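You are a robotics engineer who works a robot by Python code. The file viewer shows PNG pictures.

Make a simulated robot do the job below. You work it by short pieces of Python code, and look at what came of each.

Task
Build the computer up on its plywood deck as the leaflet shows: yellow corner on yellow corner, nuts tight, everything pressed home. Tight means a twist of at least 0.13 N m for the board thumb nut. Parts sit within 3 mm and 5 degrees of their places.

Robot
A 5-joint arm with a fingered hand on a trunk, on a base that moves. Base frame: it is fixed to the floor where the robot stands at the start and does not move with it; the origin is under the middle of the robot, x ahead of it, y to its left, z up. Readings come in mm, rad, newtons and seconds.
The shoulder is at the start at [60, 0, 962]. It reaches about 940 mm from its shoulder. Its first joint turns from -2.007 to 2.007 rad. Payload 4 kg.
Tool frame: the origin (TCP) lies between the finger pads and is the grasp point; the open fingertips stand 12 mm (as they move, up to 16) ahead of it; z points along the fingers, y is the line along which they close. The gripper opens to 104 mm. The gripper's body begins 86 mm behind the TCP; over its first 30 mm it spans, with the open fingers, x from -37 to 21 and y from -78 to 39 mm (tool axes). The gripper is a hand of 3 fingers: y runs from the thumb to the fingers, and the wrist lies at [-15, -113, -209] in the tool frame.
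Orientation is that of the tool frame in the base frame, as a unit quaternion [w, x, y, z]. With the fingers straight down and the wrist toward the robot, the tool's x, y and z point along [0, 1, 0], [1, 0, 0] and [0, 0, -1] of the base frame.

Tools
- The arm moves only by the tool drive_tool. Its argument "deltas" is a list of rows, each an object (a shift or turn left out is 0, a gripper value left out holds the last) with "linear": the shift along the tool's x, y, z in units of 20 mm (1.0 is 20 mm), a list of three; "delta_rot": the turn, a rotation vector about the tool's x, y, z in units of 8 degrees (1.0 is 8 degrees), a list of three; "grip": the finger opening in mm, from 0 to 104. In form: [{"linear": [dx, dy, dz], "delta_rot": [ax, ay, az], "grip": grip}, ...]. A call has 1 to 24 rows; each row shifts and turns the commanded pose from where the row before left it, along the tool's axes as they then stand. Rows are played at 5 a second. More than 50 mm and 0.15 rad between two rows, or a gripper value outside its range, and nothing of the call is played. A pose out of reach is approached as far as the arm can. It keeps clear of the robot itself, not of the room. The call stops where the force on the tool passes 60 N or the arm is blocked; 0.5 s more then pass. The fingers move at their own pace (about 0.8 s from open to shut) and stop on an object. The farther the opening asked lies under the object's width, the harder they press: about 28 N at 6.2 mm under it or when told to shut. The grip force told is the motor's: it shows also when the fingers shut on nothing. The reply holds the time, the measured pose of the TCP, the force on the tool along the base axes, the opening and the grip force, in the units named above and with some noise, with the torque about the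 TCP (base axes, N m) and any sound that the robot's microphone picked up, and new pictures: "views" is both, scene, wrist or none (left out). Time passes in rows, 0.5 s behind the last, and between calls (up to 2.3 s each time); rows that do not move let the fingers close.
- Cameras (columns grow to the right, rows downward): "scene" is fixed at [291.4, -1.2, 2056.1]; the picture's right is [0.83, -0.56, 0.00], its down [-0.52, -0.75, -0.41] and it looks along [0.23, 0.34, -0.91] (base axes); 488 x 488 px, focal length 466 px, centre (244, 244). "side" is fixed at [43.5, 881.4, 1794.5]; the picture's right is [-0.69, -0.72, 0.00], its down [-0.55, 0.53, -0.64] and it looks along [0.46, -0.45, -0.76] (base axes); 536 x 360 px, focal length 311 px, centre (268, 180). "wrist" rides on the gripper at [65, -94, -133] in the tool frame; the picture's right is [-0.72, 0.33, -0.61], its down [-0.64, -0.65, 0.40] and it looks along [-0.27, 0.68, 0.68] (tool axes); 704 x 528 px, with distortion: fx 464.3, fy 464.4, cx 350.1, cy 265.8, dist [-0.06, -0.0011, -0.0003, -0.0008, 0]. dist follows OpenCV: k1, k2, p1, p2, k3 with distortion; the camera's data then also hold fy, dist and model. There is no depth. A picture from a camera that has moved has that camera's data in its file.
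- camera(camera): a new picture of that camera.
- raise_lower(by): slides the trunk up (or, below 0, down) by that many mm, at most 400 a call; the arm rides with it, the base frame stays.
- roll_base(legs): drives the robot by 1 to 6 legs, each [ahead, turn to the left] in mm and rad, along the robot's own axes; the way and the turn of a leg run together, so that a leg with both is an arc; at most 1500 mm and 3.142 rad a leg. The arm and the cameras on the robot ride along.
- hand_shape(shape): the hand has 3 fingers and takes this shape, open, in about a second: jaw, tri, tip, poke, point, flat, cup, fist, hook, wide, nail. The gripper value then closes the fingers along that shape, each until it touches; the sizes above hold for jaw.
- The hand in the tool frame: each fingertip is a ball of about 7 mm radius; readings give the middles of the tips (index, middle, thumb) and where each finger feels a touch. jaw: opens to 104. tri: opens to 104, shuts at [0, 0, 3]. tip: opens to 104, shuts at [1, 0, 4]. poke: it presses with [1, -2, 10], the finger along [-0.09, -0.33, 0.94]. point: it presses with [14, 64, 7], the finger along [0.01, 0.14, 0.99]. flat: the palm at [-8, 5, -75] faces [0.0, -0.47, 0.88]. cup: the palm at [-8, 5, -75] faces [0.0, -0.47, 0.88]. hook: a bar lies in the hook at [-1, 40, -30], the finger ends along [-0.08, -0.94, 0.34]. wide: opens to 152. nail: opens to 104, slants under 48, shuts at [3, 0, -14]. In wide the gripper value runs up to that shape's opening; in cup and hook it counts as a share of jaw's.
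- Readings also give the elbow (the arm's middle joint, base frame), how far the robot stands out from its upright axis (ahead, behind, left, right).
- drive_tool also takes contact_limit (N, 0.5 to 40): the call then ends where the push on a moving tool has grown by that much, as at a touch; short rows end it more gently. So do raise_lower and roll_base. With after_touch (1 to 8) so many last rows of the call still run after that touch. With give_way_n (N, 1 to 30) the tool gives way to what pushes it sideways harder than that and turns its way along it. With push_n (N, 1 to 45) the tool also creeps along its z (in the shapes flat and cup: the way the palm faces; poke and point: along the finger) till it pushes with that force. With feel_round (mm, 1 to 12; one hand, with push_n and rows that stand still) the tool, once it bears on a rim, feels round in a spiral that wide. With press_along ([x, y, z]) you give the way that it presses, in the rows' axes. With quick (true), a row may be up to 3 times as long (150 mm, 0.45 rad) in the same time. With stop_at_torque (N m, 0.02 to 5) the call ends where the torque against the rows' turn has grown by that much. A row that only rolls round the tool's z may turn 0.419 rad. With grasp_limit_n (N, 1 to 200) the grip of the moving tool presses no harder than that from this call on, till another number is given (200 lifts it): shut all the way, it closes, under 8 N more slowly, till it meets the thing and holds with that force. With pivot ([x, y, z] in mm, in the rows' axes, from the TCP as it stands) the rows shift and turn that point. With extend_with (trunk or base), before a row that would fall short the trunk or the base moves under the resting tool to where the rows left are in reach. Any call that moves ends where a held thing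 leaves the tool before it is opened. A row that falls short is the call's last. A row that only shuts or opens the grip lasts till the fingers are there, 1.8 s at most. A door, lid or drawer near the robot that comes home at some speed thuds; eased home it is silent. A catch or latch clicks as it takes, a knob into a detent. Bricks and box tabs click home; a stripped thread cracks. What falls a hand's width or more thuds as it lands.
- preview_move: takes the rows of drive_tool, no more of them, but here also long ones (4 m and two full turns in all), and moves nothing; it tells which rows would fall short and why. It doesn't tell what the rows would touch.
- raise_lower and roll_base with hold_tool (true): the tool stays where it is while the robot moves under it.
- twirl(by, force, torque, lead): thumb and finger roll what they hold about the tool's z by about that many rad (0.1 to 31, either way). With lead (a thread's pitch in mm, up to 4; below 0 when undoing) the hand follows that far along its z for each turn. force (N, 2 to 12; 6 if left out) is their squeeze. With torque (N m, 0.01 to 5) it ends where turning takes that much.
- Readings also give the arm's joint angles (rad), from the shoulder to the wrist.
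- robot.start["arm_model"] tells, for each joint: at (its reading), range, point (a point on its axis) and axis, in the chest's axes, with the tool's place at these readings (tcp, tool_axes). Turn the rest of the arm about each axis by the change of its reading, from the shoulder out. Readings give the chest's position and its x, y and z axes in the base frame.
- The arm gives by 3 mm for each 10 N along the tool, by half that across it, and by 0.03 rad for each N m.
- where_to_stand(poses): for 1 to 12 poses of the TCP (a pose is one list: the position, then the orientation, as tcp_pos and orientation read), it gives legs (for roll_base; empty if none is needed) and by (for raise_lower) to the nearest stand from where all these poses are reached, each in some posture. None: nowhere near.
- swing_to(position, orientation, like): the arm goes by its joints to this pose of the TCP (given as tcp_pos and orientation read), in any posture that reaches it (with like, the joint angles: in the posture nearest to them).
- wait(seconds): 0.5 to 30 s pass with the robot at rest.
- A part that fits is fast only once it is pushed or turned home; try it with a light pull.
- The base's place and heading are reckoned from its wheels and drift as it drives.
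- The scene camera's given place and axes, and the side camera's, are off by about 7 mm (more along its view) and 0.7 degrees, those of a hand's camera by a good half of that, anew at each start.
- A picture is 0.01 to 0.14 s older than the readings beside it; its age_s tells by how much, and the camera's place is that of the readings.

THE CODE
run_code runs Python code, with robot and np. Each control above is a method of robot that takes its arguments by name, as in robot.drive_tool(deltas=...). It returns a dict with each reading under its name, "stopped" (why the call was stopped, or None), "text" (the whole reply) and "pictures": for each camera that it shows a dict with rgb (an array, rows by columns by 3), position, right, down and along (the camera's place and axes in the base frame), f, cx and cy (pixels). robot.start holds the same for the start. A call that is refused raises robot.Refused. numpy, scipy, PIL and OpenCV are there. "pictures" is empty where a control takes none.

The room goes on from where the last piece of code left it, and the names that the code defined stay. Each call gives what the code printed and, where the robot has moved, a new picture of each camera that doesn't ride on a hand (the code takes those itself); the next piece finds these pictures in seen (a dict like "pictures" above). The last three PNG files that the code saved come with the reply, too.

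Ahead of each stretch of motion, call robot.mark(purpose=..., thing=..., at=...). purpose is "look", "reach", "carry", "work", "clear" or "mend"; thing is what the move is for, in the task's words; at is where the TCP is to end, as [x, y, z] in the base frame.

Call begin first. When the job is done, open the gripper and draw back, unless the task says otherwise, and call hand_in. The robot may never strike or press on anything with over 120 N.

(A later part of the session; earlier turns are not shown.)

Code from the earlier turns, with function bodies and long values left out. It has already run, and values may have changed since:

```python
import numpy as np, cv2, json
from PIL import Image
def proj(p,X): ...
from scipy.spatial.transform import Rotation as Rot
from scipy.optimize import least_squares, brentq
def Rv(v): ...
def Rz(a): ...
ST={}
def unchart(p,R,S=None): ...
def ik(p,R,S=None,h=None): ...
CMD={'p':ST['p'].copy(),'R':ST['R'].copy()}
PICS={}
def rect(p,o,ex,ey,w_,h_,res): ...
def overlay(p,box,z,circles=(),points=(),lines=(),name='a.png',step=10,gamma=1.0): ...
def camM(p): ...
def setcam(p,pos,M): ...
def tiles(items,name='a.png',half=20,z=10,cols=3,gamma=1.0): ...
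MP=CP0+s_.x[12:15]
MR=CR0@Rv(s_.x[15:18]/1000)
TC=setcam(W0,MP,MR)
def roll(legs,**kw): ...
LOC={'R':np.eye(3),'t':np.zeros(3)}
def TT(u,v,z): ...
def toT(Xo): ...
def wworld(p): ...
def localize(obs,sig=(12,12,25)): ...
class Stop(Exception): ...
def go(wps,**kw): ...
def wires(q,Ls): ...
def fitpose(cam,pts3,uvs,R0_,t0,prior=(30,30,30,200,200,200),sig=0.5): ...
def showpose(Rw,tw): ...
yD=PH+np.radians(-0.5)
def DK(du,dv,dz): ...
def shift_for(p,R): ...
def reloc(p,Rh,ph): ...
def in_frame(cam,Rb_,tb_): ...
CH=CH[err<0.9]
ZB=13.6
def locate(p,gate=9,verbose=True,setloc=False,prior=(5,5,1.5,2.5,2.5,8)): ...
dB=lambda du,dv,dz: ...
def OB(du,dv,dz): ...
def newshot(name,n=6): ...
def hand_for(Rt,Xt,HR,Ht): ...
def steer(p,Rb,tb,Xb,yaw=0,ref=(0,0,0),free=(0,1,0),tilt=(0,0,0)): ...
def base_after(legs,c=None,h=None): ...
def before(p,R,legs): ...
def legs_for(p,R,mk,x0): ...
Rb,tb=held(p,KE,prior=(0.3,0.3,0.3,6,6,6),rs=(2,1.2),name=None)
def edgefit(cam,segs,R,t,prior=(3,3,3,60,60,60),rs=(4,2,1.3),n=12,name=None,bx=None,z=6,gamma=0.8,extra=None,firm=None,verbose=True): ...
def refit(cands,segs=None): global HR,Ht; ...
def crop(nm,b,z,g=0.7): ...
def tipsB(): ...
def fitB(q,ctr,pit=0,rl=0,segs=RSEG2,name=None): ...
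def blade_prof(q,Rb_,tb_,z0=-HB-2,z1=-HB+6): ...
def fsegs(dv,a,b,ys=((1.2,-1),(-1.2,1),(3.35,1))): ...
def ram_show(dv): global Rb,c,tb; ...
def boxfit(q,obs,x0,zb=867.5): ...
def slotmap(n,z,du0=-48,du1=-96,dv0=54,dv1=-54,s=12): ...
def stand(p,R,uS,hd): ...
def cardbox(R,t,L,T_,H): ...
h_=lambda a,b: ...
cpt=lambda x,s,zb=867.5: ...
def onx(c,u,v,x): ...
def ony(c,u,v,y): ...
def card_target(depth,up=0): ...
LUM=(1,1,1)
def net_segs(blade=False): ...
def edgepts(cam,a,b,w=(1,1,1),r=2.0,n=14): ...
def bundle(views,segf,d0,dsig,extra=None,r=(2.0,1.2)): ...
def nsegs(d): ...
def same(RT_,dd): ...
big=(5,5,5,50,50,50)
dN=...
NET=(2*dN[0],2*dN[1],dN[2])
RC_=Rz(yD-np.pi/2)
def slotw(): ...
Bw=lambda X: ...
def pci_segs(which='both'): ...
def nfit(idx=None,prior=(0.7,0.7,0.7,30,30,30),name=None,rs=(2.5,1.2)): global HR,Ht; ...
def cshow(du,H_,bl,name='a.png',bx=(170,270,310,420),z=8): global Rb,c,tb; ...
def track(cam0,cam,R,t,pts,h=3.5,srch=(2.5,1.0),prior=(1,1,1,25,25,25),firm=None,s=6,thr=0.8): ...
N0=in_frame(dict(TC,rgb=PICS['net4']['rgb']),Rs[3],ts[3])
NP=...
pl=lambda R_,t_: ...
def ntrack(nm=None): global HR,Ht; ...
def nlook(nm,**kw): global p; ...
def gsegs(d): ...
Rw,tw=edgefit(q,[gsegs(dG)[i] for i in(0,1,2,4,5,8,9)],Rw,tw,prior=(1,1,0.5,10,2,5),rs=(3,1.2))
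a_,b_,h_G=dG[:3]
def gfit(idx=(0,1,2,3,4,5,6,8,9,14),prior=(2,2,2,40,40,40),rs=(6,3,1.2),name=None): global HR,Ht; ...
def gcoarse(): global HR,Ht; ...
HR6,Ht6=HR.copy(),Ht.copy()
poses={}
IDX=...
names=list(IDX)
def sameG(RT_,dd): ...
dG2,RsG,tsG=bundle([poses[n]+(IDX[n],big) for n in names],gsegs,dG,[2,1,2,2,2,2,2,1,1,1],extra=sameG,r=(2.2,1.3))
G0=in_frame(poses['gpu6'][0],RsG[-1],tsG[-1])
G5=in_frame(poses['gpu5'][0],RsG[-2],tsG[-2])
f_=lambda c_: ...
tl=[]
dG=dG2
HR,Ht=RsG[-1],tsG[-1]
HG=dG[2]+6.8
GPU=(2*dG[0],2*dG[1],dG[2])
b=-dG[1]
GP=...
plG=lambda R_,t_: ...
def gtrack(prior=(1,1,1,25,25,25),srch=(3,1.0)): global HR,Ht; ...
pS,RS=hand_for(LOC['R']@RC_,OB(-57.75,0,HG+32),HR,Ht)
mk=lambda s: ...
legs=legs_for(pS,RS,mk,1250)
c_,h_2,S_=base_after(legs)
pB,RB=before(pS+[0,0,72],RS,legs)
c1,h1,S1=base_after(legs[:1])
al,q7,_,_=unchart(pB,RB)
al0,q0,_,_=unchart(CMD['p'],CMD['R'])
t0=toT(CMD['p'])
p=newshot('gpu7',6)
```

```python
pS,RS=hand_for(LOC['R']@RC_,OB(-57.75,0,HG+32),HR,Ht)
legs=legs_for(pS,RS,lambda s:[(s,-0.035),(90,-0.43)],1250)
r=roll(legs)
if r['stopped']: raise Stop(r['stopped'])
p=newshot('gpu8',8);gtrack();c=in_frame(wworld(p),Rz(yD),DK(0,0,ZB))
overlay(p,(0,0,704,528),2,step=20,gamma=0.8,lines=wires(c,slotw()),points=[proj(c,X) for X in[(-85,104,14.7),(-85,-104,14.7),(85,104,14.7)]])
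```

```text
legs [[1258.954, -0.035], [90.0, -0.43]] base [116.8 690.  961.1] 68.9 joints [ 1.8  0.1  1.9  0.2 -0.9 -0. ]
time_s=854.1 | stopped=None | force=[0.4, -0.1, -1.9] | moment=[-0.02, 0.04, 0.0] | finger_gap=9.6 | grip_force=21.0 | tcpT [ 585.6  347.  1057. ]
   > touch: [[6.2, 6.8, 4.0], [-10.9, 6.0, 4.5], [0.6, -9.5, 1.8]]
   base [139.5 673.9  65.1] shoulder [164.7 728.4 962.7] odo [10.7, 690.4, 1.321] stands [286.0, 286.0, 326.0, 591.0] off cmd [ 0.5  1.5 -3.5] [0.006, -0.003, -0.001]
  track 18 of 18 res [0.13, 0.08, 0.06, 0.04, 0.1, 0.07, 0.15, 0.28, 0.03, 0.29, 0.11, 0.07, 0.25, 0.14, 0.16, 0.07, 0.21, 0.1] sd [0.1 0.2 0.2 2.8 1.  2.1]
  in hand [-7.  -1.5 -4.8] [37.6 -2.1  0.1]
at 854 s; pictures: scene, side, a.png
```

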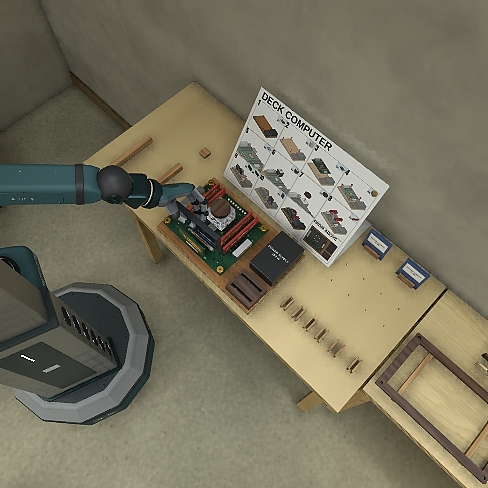

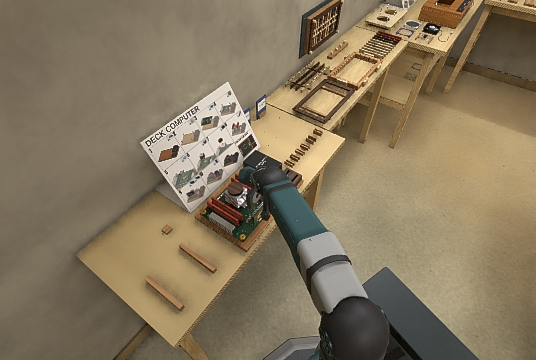

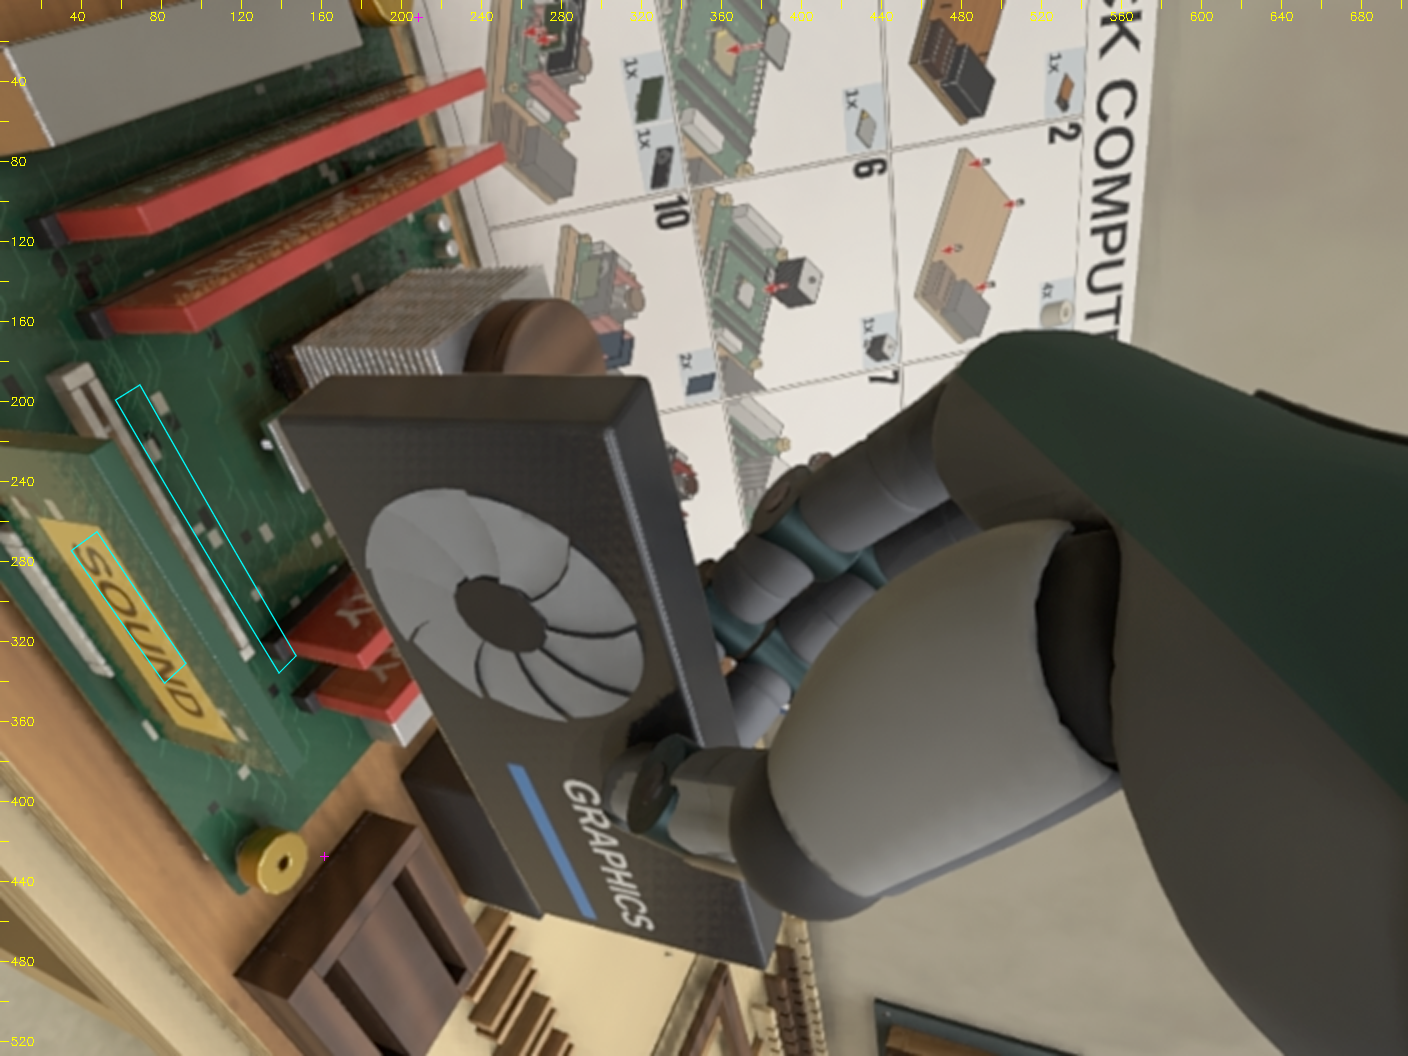

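```python
localize([(p,Bw((-85,-104,14.7)),(142,431)),(p,Bw((-53.95,46.9,7)),(43.5,181.5)),(p,Bw((-53.95,-46.9,7)),(128,326.5)),(p,Bw((49,94.3,28)),(180,23))],sig=(40,40,40))
locate(p);c=p['bcam']
def gshow(name='a.png',bx=(0,150,300,450),z=4):
    global Rb,tb,c
    c=p['bcam'];Rb,tb=p['bR']@HR,p['bp']+p['bR']@Ht
    print('  top',np.round(tb,2),'rot du,dv,z',np.round(np.degrees(Rot.from_matrix(Rb@Rz(np.pi/2)).as_rotvec()),2).tolist(),'blade left,mid,right',np.round([tb+Rb@[x,0,-HG] for x in(-42.3,0,42.3)],2).tolist())
    overlay(p,bx,z,step=10,gamma=0.7,name=name,lines=wires(c,slotw()+cardbox(Rb,tb,*GPU)[:1]+cardbox(Rz(-np.pi/2),np.array([-86.5,0.1,56.3]),*NET)[1:2]),points=[proj(c,X) for X in CH])
gshow()
pS,RS=hand_for(LOC['R']@RC_,OB(-57.75,0,HG+12),HR,Ht);print('off',unchart(pS,RS),'shift needed',shift_for(pS,RS))
_=steer(p,Rb,tb,(-57.75,0,45),yaw=-np.pi/2,ref=(0,0,-HG),free=(1,0,0))
```

```text
localize [ -7.   17.8 -16.3] res px [ 0.3  1.1  0.4 -0.  -0.1  0.   0.1 -0.9] shoulderT [122.3 716.5 962.7] dyaw deg -5.19
  located with 7 chips, rms 0.05 shift [-0.5 -0.6  0.5 -0.6  0.2  2.4] hand [-72.3 -16.  160.6]
  top [-73.2 -18.7 168.7] rot du,dv,z [0.08, 2.76, 2.81] blade left,mid,right [[-78.49, 23.56, 101.92], [-76.42, -18.69, 101.8], [-74.35, -60.94, 101.69]]
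off (np.float64(2.2556077875866896), np.float64(-0.8529289814990538), np.float64(-0.066121288729506), np.float64(-0.4524242475216738)) shift needed 36.41217979532727
  tilt deg 7.19 off 0.0057 move [  8.4  18.7 -57. ]
at 854 s; pictures: a.png
```

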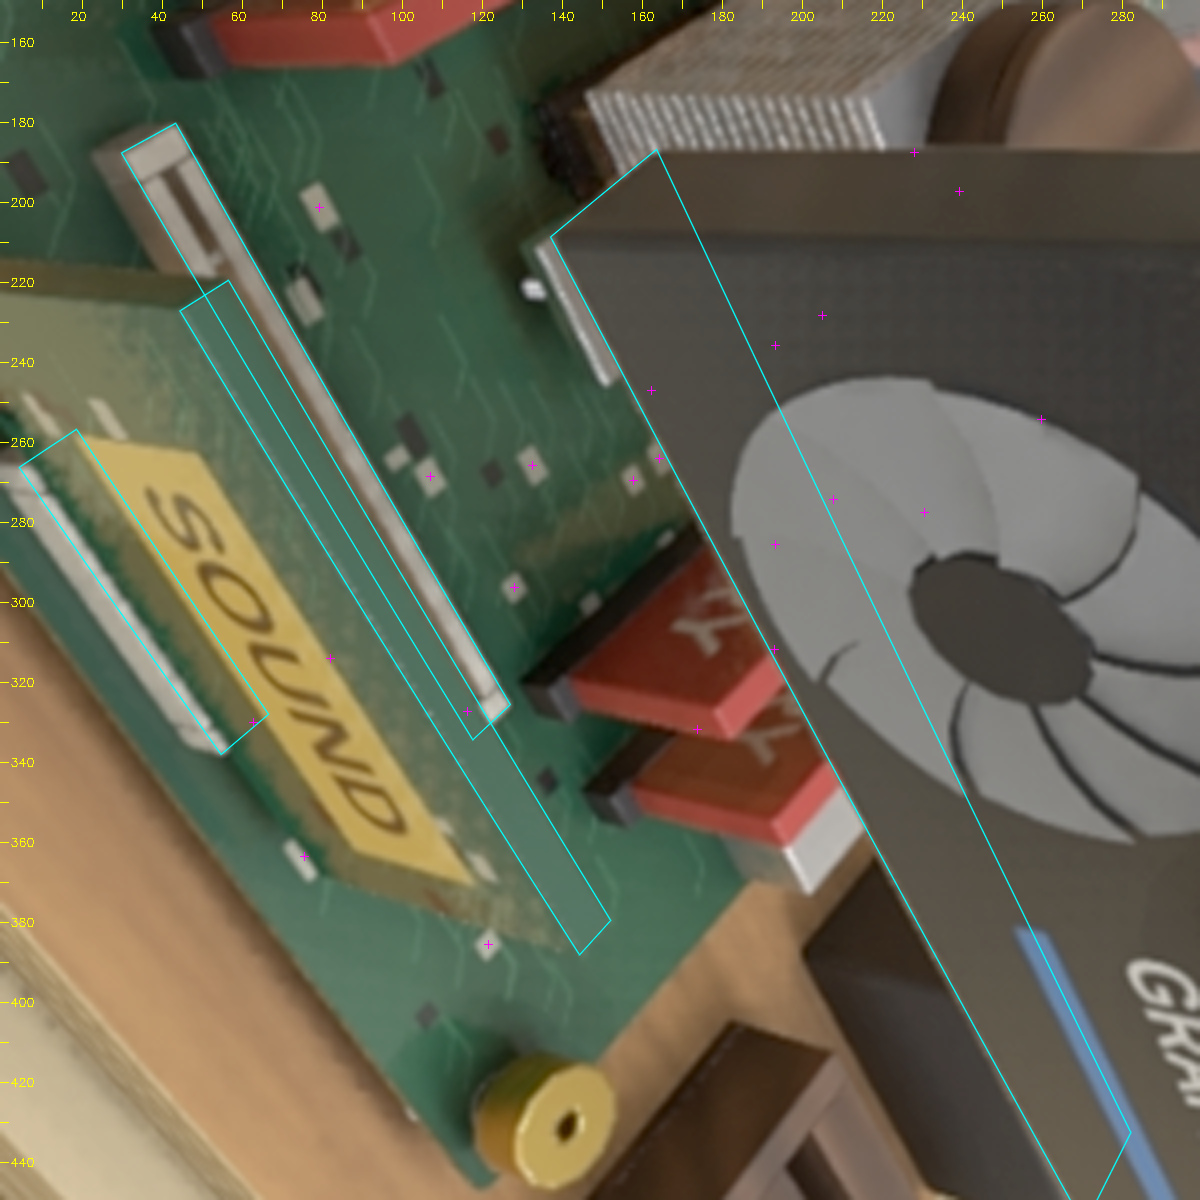

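```python
r=roll([(35,0)])
if r['stopped']: raise Stop(r['stopped'])
p=newshot('gpu9',8);locate(p);gtrack();gshow()
p1,al1,q1=steer(p,Rb,tb,(-58.5,0,46),yaw=-np.pi/2,ref=(0,0,-HG),free=(1,0,0))
```

```text
time_s=855.0 | stopped=None | force=[-0.5, -0.8, -1.7] | moment=[0.03, 0.0, 0.01] | finger_gap=9.6 | grip_force=20.9 | tcpT [ 601.3  379.9 1054.9]
   > touch: [[6.7, 6.5, 3.9], [-10.8, 6.4, 4.1], [-0.7, -7.8, 1.9]]
   base [152.4 706.4  65.3] shoulder [177.5 760.9 962.1] odo [20.8, 723.5, 1.327] stands [286.0, 286.0, 326.0, 591.0] off cmd [ 2.2  0.4 -5. ] [0.006, -0.002, -0.002]
  located with 6 chips, rms 0.07 shift [-0.  -1.   0.7 -1.5 -0.6  2.9] hand [-59.4  17.8 160.5]
  track 18 of 18 res [0.11, 0.07, 0.07, 0.05, 0.13, 0.11, 0.11, 0.21, 0.1, 0.16, 0.1, 0.1, 0.15, 0.29, 0.09, 0.23, 0.23, 0.23] sd [0.1 0.2 0.3 2.4 1.1 2.5]
  in hand [-7.  -1.6 -4.8] [37.5 -2.1  0. ]
  top [-60.3  15.  168.6] rot du,dv,z [-0.09, 2.67, 2.99] blade left,mid,right [[-65.65, 57.1, 101.68], [-63.44, 14.86, 101.7], [-61.23, -27.38, 101.71]]
  tilt deg 0.65 off 0.0047 move [  1.8 -15.1 -55.5]
at 855 s; pictures: scene, side, a.png
```

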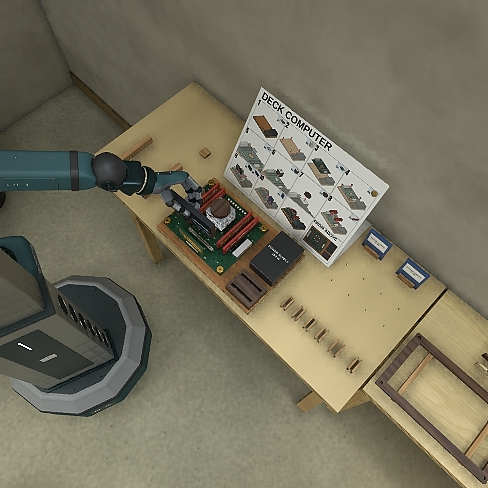

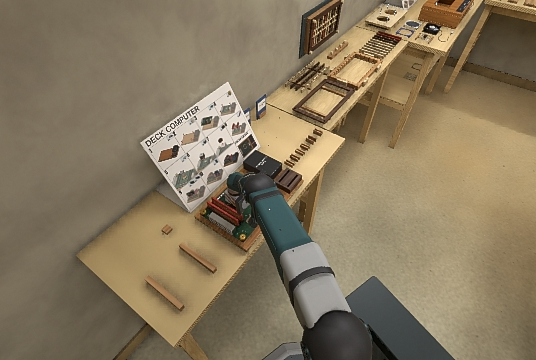

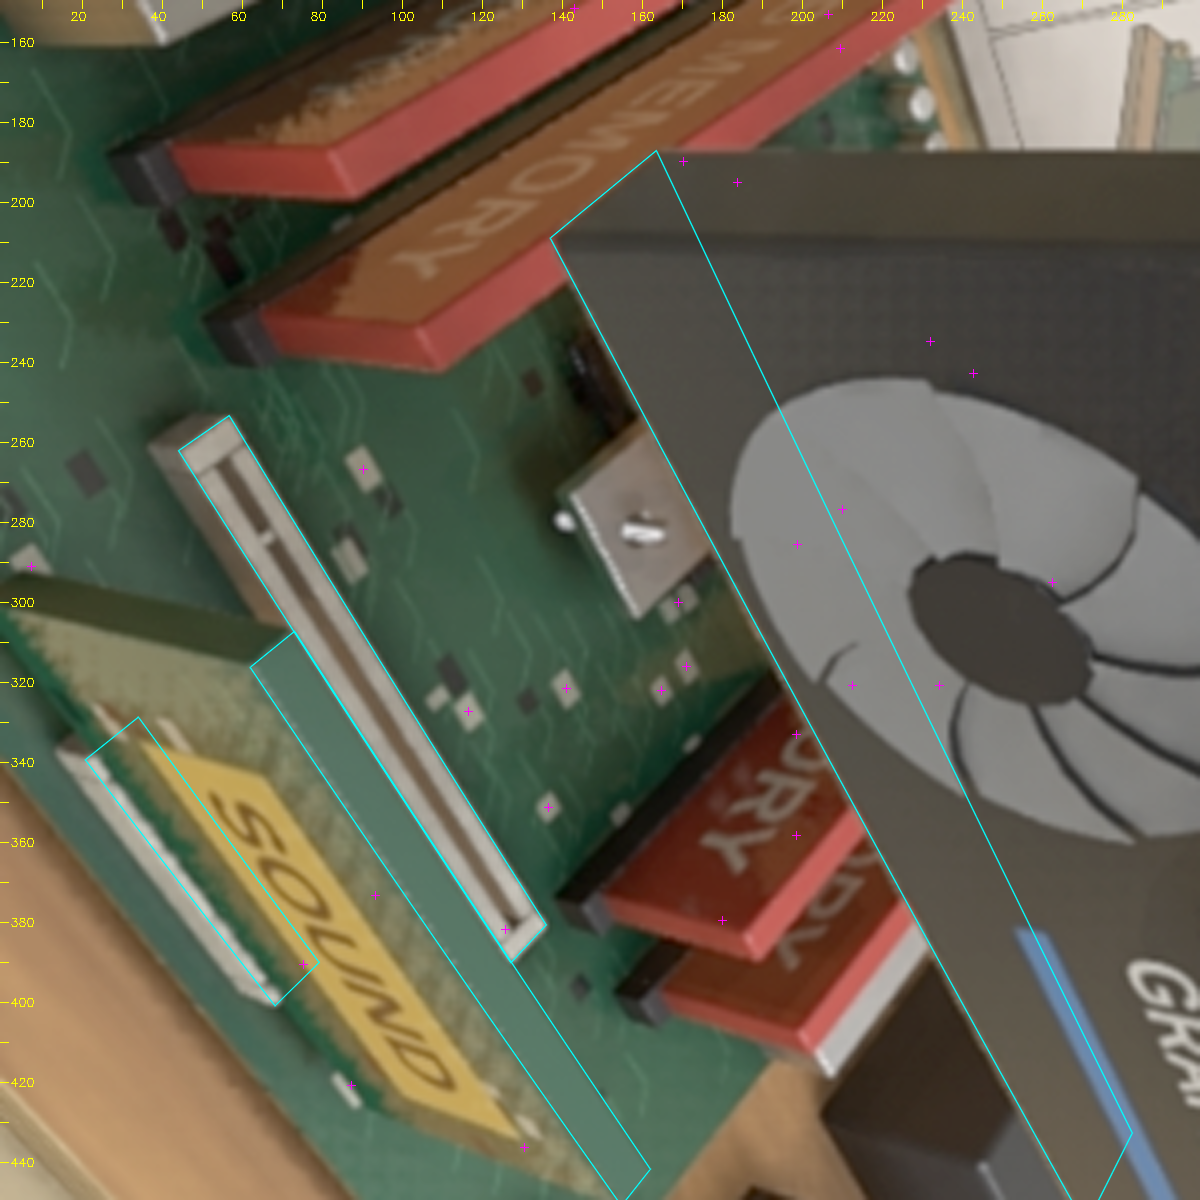

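```python
p1,al1,q1=steer(p,Rb,tb,(-58.5,0,37),yaw=-np.pi/2,ref=(0,0,-HG),free=(1,0,0))
go([(p1+[0,0,26],al1,q1),(p1,al1,q1)],step=22,quiet=True)
p=newshot('gpu10',8);locate(p);gtrack();gshow(bx=(0,80,340,500),z=3)
```

```text
tilt deg 0.65 off 0.0047 move [  1.8 -15.1 -64.5]
  located with 6 chips, rms 0.3 shift [ 0.4 -1.4  0.8 -1.8  0.3  2.8] hand [-57.5   2.8  95.2]
  track 18 of 18 res [0.12, 0.04, 0.09, 0.03, 0.12, 0.07, 0.17, 0.52, 0.33, 0.32, 0.16, 0.19, 0.32, 0.07, 0.1, 0.19, 0.33, 0.33] sd [0.1 0.3 0.3 3.5 1.  2.7]
  in hand [-7.  -1.5 -4.8] [37.7 -2.   0.3]
  top [-59.    0.1 103.3] rot du,dv,z [0.03, -0.13, 0.13] blade left,mid,right [[-58.92, 42.43, 36.36], [-58.83, 0.13, 36.34], [-58.73, -42.17, 36.32]]
at 856 s; pictures: scene, side, a.png
```

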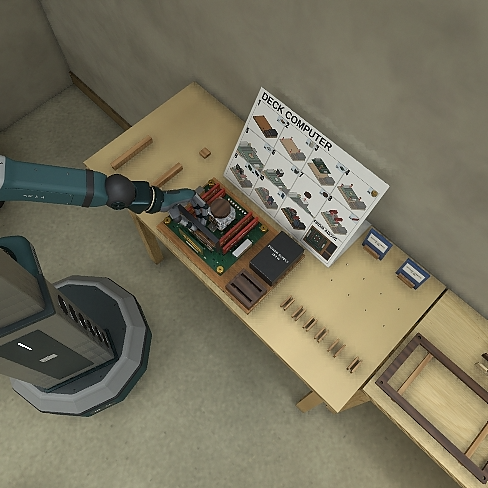

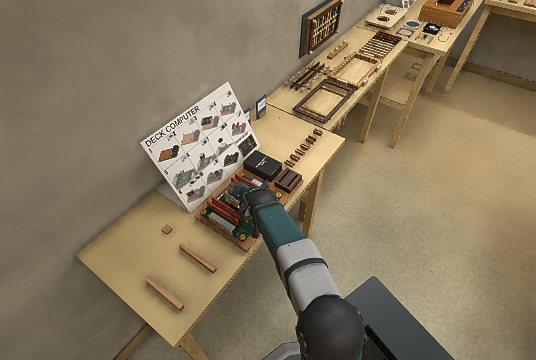

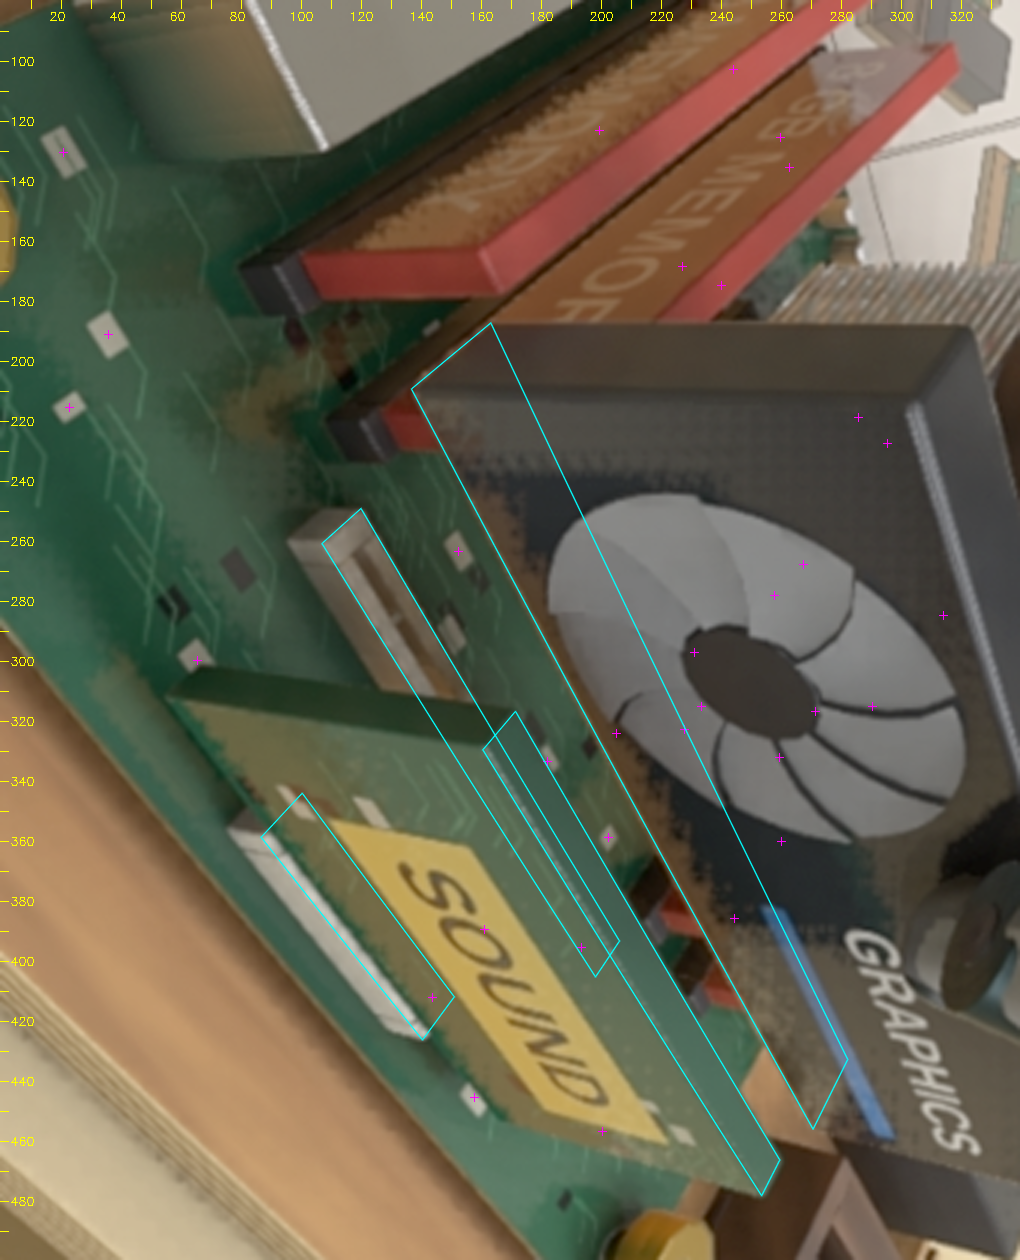

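```python
NP2=[x for x in NP if x[0]!=2]+[]
NP2=[(-27.5,-dN[1],-12.2),(-27.5,-dN[1],-34.8),(37.3,-dN[1],-34.8),(37.3,-dN[1],-12.2),(-17,-dN[1],-20),(-17,-dN[1],-27),(-7,-dN[1],-27),(26,-dN[1],-26,3),(-30,-dN[1],-26),(33,-dN[1],-8)]
for n in['gpu0','gpu8','gpu9','gpu10','net11']:
    R_,t_=track(N0,PICS[n]['bcam'],Rz(-np.pi/2),np.array([-86.6,0.1,56.3]),NP2,prior=(1,1,0.3,4,4,4),thr=0.7)
    print(n,np.round(t_,2),np.round(np.degrees(Rot.from_matrix(R_@Rz(np.pi/2)).as_rotvec()),2),'label',np.round(t_+R_@[5,-2.8,-24],2))
```

```text
track 10 of 10 res [0.13, 0.23, 0.05, 0.01, 0.1, 0.14, 0.1, 0.17, 0.07, 0.15] sd [0.2 0.2 0.3 2.3 4.  1.5]
gpu0 [-86.6   0.6  56.4] [-0.2  0.2 -0.1] label [-89.5  -4.5  32.4]
  track 10 of 10 res [0.15, 0.31, 0.03, 0.04, 0.07, 0.02, 0.02, 0.19, 0.13, 0.18] sd [0.1 0.1 0.2 2.1 3.4 1.4]
gpu8 [-86.6   0.3  56.3] [-0.1  0.2 -0. ] label [-89.5  -4.7  32.3]
  track 10 of 10 res [0.22, 0.34, 0.3, 0.12, 0.08, 0.14, 0.05, 0.21, 0.04, 0.2] sd [0.1 0.2 0.2 2.4 3.1 1.5]
gpu9 [-86.8   0.4  56.3] [ 0.  0. -0.] label [-89.6  -4.6  32.3]
  track 10 of 10 res [0.21, 0.25, 0.17, 0.05, 0.22, 0.08, 0.08, 0.06, 0.06, 0.02] sd [0.2 0.3 0.3 3.1 3.5 1.5]
gpu10 [-86.6   0.5  56.5] [-0.2  0.2 -0.1] label [-89.5  -4.6  32.6]
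  track 10 of 10 res [0.11, 0.48, 0.1, 0.07, 0.15, 0.11, 0.1, 0.09, 0.2, 0.07] sd [0.2 0.3 0.2 2.1 3.7 1.7]
net11 [-86.3   0.4  56.5] [-0.1  0.3  0.1] label [-89.2  -4.7  32.5]
at 856 s; pictures: none, as the robot has not moved
```

```python
RSD,tSD=Rz(-np.pi/2)@Rv([0,0,0]),np.array([-86.6,0.45,56.35])
def match(c0,c,X,ex,ey,hh,sr,s=5):
    pt=lambda c,h_:np.sqrt(rect(c,X-h_*(ex+ey),ex,ey,2*h_,2*h_,s).astype(np.float32))
    m=cv2.matchTemplate(pt(c,hh+sr),pt(c0,hh),cv2.TM_CCOEFF_NORMED);m=cv2.resize(m,None,fx=6,fy=6,interpolation=cv2.INTER_CUBIC);i,j=np.unravel_index(m.argmax(),m.shape)
    return X+ex*(((j+.5)/6-.5)/s-sr)+ey*(((i+.5)/6-.5)/s-sr),m.max()
EU,EV,EZ=np.eye(3)
def locate4(p,feats,srch=(4,1.2),prior=(6,6,1.5,2,2,8),thr=0.75):
    "feats: (reference camera in the board frame, X, ex, ey, half size)"
    cs=dict(in_frame(wworld(p),Rz(yD),DK(0,0,ZB)),rgb=p['rgb']);x=np.zeros(6);ph0=cs['position']-camM(cs)@MR.T@MP
    cx=lambda x:setcam(cs,ph0+x[:3]+Rv(x[3:]/1000)@(cs['position']-ph0),Rv(x[3:]/1000)@camM(cs))
    for sr in srch:
        c=cx(x);ob=[]
        for k,(c0,X,ex,ey,hh) in enumerate(feats):
            uv=proj(c,X);d=X-c['position']
            if d@c['along']<0.65*np.linalg.norm(d) or not(8<uv[0]<696 and 8<uv[1]<520): continue
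            Y,m=match(c0,c,X,ex,ey,hh,sr)
            if m>thr: ob.append((X,proj(c,Y),k))
        so=least_squares(lambda x:np.r_[np.hstack([(proj(cx(x),X)-uv)/0.25 for X,uv,_ in ob]),x/np.array(prior)],x,loss='cauchy');x=so.x
    c=cx(x);Rh=camM(c)@MR.T;ph=c['position']-Rh@MP;p['bcam']=c;p['bR']=Rh;p['bp']=ph
    print('  locate4:',{k:round(float(np.hypot(*(proj(c,X)-uv))),1) for X,uv,k in ob},'shift',x,'hand',ph)
    reloc(p,Rz(yD)@Rh,DK(0,0,ZB)+Rz(yD)@ph)
N0b=setcam(N0,tSD+RSD@N0['position'],RSD@camM(N0));c10=PICS['gpu10']['bcam'];c0g=PICS['gpu0']['bcam']
FG=[(N0b,tSD+RSD@np.array(X[:3],float),EV,EZ,3.5) for X in NP2]+[(c0g,np.array(X,float),EU,EV,3.5) for X in[(-59.5,100.4,0),(-66.7,81.1,0),(-75.3,76.8,0),(-80.4,42.5,0),(-57.75,45,7),(-57.75,30.2,7),(-49,94.3,28),(-43.5,76,38)]]
def glook(nm,**kw):
    global p
    p=newshot(nm,8);locate4(p,FG);gtrack();gshow(bx=(60,130,340,500),z=3.4,**kw)
locate4(p,FG);gshow()
p1,al1,q1=steer(p,Rb,tb,(-57.6,0.3,11),yaw=-np.pi/2,ref=(0,0,-HG),free=(1,0,0))
go([(p1,al1,q1)],step=10,quiet=True)
glook('gpu11')
```

```text
locate4: {0: 0.1, 1: 0.2, 2: 0.1, 3: 0.1, 4: 0.2, 5: 0.1, 6: 0.1, 7: 0.1, 8: 0.2, 9: 0.1, 10: 0.2, 11: 0.0, 12: 0.3, 13: 2.0, 14: 0.7, 15: 0.7, 16: 0.3, 17: 0.3} shift [ 0.9 -1.4  0.7 -0.1 -0.6  3.7] hand [-57.4   2.5  94.9]
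  top [-58.9  -0.1 103. ] rot du,dv,z [0.13, -0.18, 0.19] blade left,mid,right [[-58.78, 42.3, 36.1], [-58.64, 0.0, 36.01], [-58.5, -42.3, 35.91]]
  tilt deg 0.82 off 0.0 move [  0.4   0.4 -25. ]
  locate4: {0: 0.2, 1: 0.2, 2: 0.3, 3: 0.1, 4: 0.2, 5: 0.0, 6: 0.1, 7: 0.1, 8: 0.2, 9: 0.1, 10: 0.0, 11: 0.1, 12: 0.4, 13: 3.3, 14: 1.6, 15: 1.3, 16: 0.6} shift [ 0.3  0.3 -0.3  0.1 -0.7 -0.3] hand [-56.4   4.   70.6]
  track 15 of 18 res [0.15, 0.29, 0.19, 0.13, 0.04, 0.07, 0.15, 0.3, 0.31, 0.13, 0.89, 0.04, 0.49, 0.03, 0.25] sd [0.1 0.2 0.3 3.6 1.2 2.9]
  in hand [-6.9 -1.4 -4.8] [37.6 -2.   0.6]
  top [-57.9   1.4  78.7] rot du,dv,z [0.02, -0.52, 0.1] blade left,mid,right [[-57.35, 43.77, 11.72], [-57.28, 1.47, 11.71], [-57.2, -40.83, 11.69]]
at 857 s; pictures: scene, side, a.png
```

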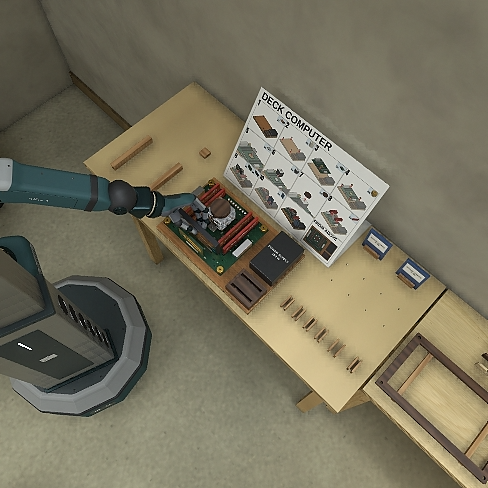

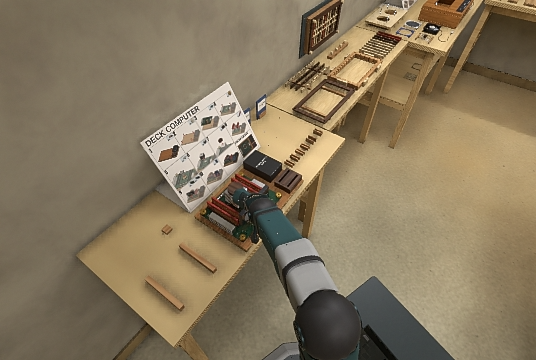

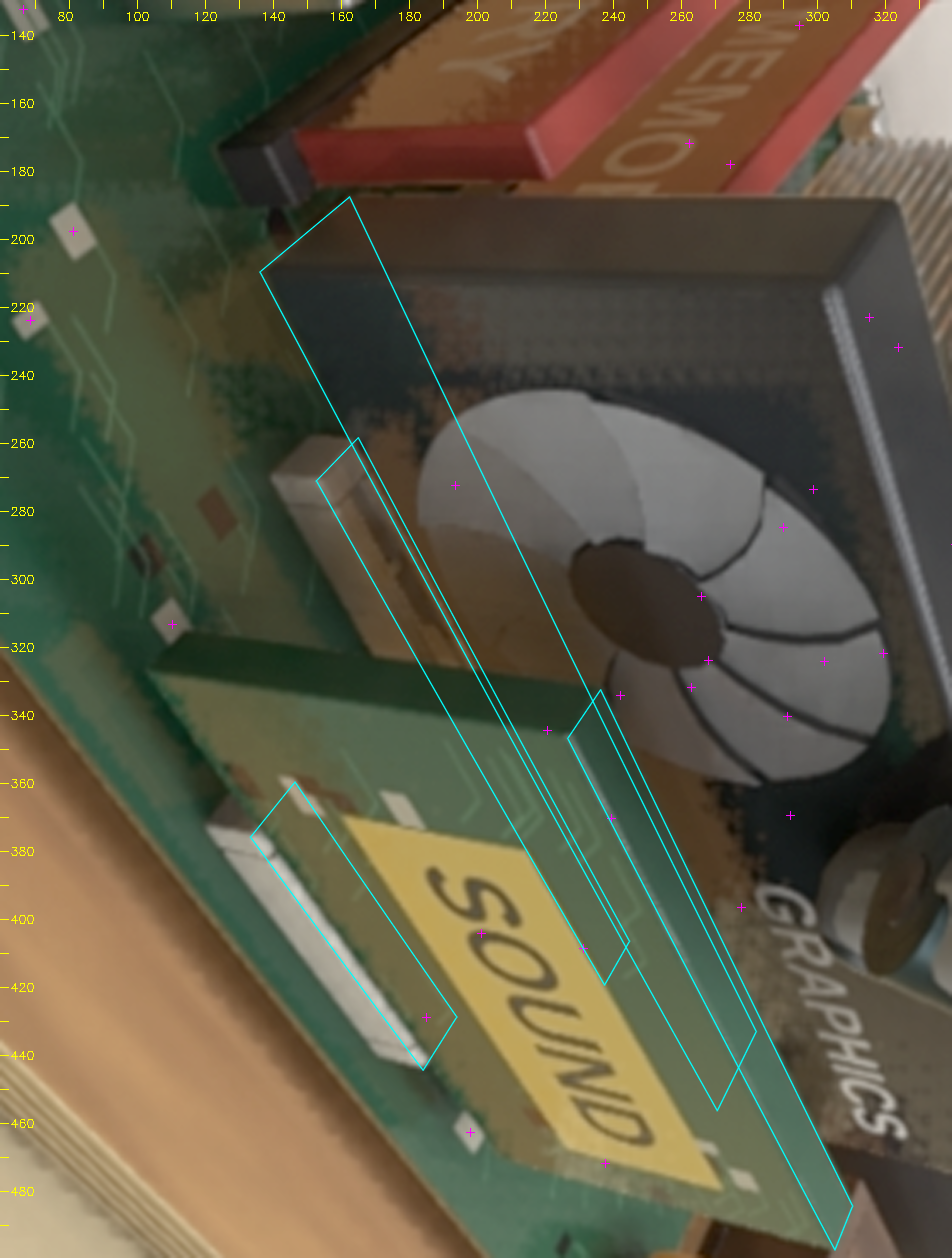

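```python
FG=[f for i,f in enumerate(FG) if i not in(13,15)]
GP=[x for x in GP if x[2]>-44.5]
p1=CMD['p']+dB(-0.3,-1.15,-3.3);al,q7,_,_=unchart(CMD['p'],CMD['R'])
go([(p1,al,q7)],step=2,quiet=True)
glook('gpu12')
```

```text
locate4: {0: 0.1, 1: 0.2, 2: 0.4, 3: 0.1, 4: 0.2, 5: 0.1, 6: 0.1, 7: 0.1, 8: 0.2, 9: 0.3, 10: 0.1, 11: 0.2, 12: 0.3, 14: 0.8} shift [-0.3 -0.2 -1.6  0.1 -0.6 -0.2] hand [-57.1   3.   67.3]
  track 15 of 16 res [0.21, 0.13, 0.08, 0.08, 0.12, 0.06, 0.2, 0.65, 0.11, 0.16, 0.88, 0.13, 0.54, 0.06, 0.81] sd [0.1 0.3 0.3 5.1 1.4 3.9]
  in hand [-7.3 -1.2 -4.5] [38.3 -1.9  0.6]
  top [-58.3  -0.1  75.3] rot du,dv,z [0.68, -0.41, 0.19] blade left,mid,right [[-58.0, 42.97, 8.85], [-57.86, 0.68, 8.35], [-57.71, -41.62, 7.85]]
at 858 s; pictures: scene, side, a.png
```

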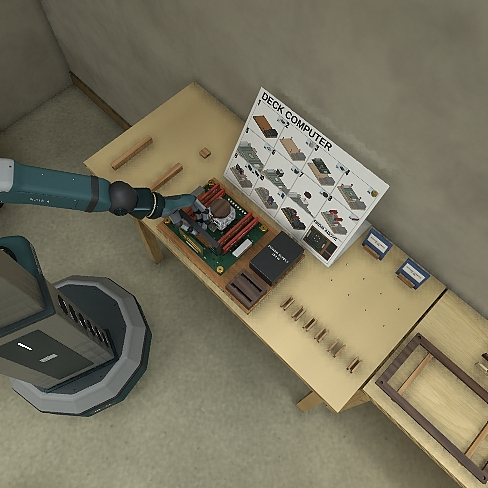

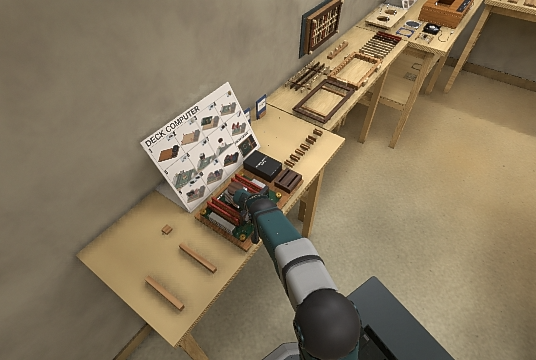

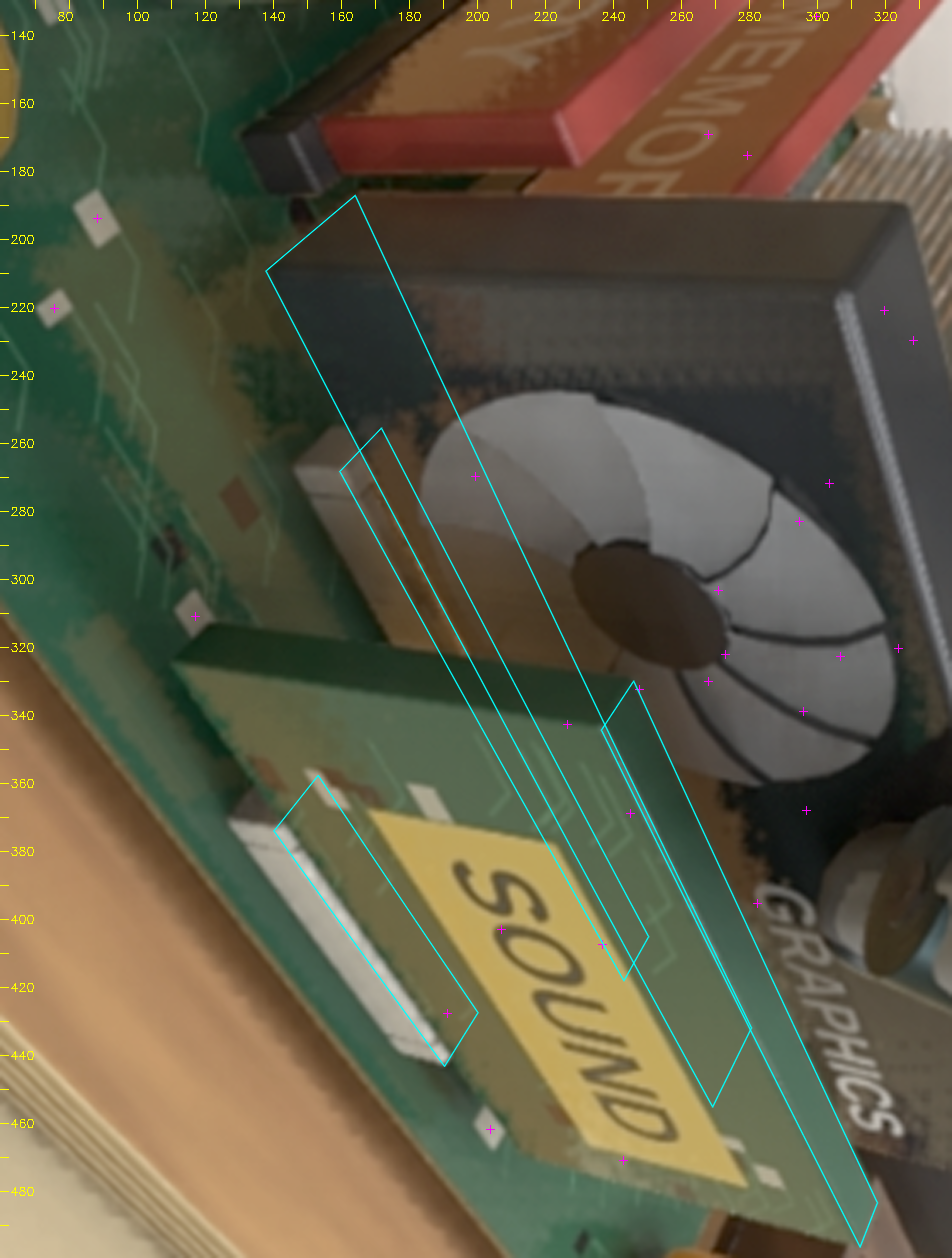

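```python
print(ST['r']['force'],ST['r']['moment'],ST['r']['fingertips'],PICS['gpu11']['tips'])
tc=dict(TC,rgb=p['rgb'])
for n in('gpu10','gpu11','gpu12'):
    t_c=dict(TC,rgb=PICS[n]['rgb']);S=gsegs(dG);S2=[S[0],S[5],((-dG[0],-dG[1],-3),(-dG[0],-dG[1],-40),LUM)]
    qq=in_frame(t_c,HR,Ht);print(n,[np.round(np.mean(edgepts(qq,*s[:3],r=3),0),2).tolist() if len(edgepts(qq,*s[:3],r=3)) else None for s in S2])
ims=[crop(n,(170,170,400,480),2,0.6) for n in('gpu10','gpu11','gpu12')];Image.fromarray(np.hstack(ims)).save('a.png')
a1,a2=[cv2.cvtColor(crop(n,(170,170,400,480),4,0.6),cv2.COLOR_RGB2GRAY) for n in('gpu11','gpu12')];Image.fromarray(np.dstack([a1,a2,a2])).save('b.png')
```

```text
[0.3, -0.4, -0.1] [-0.02, -0.02, 0.03] [[5.1, 11.3, 4.4], [-11.9, 10.9, 4.4], [-0.1, -13.0, 1.5]] [[5.1, 11.3, 4.4], [-11.1, 9.5, 4.8], [-0.1, -13.0, 1.5]]
gpu10 [[240.88, 187.51], [340.79, 250.83], [211.65, 213.74]]
gpu11 [[254.54, 187.31], [343.25, 251.51], [219.88, 213.73]]
gpu12 [[257.27, 187.95], [337.46, 235.5], [216.37, 213.56]]
at 858 s; pictures: a.png, b.png
```

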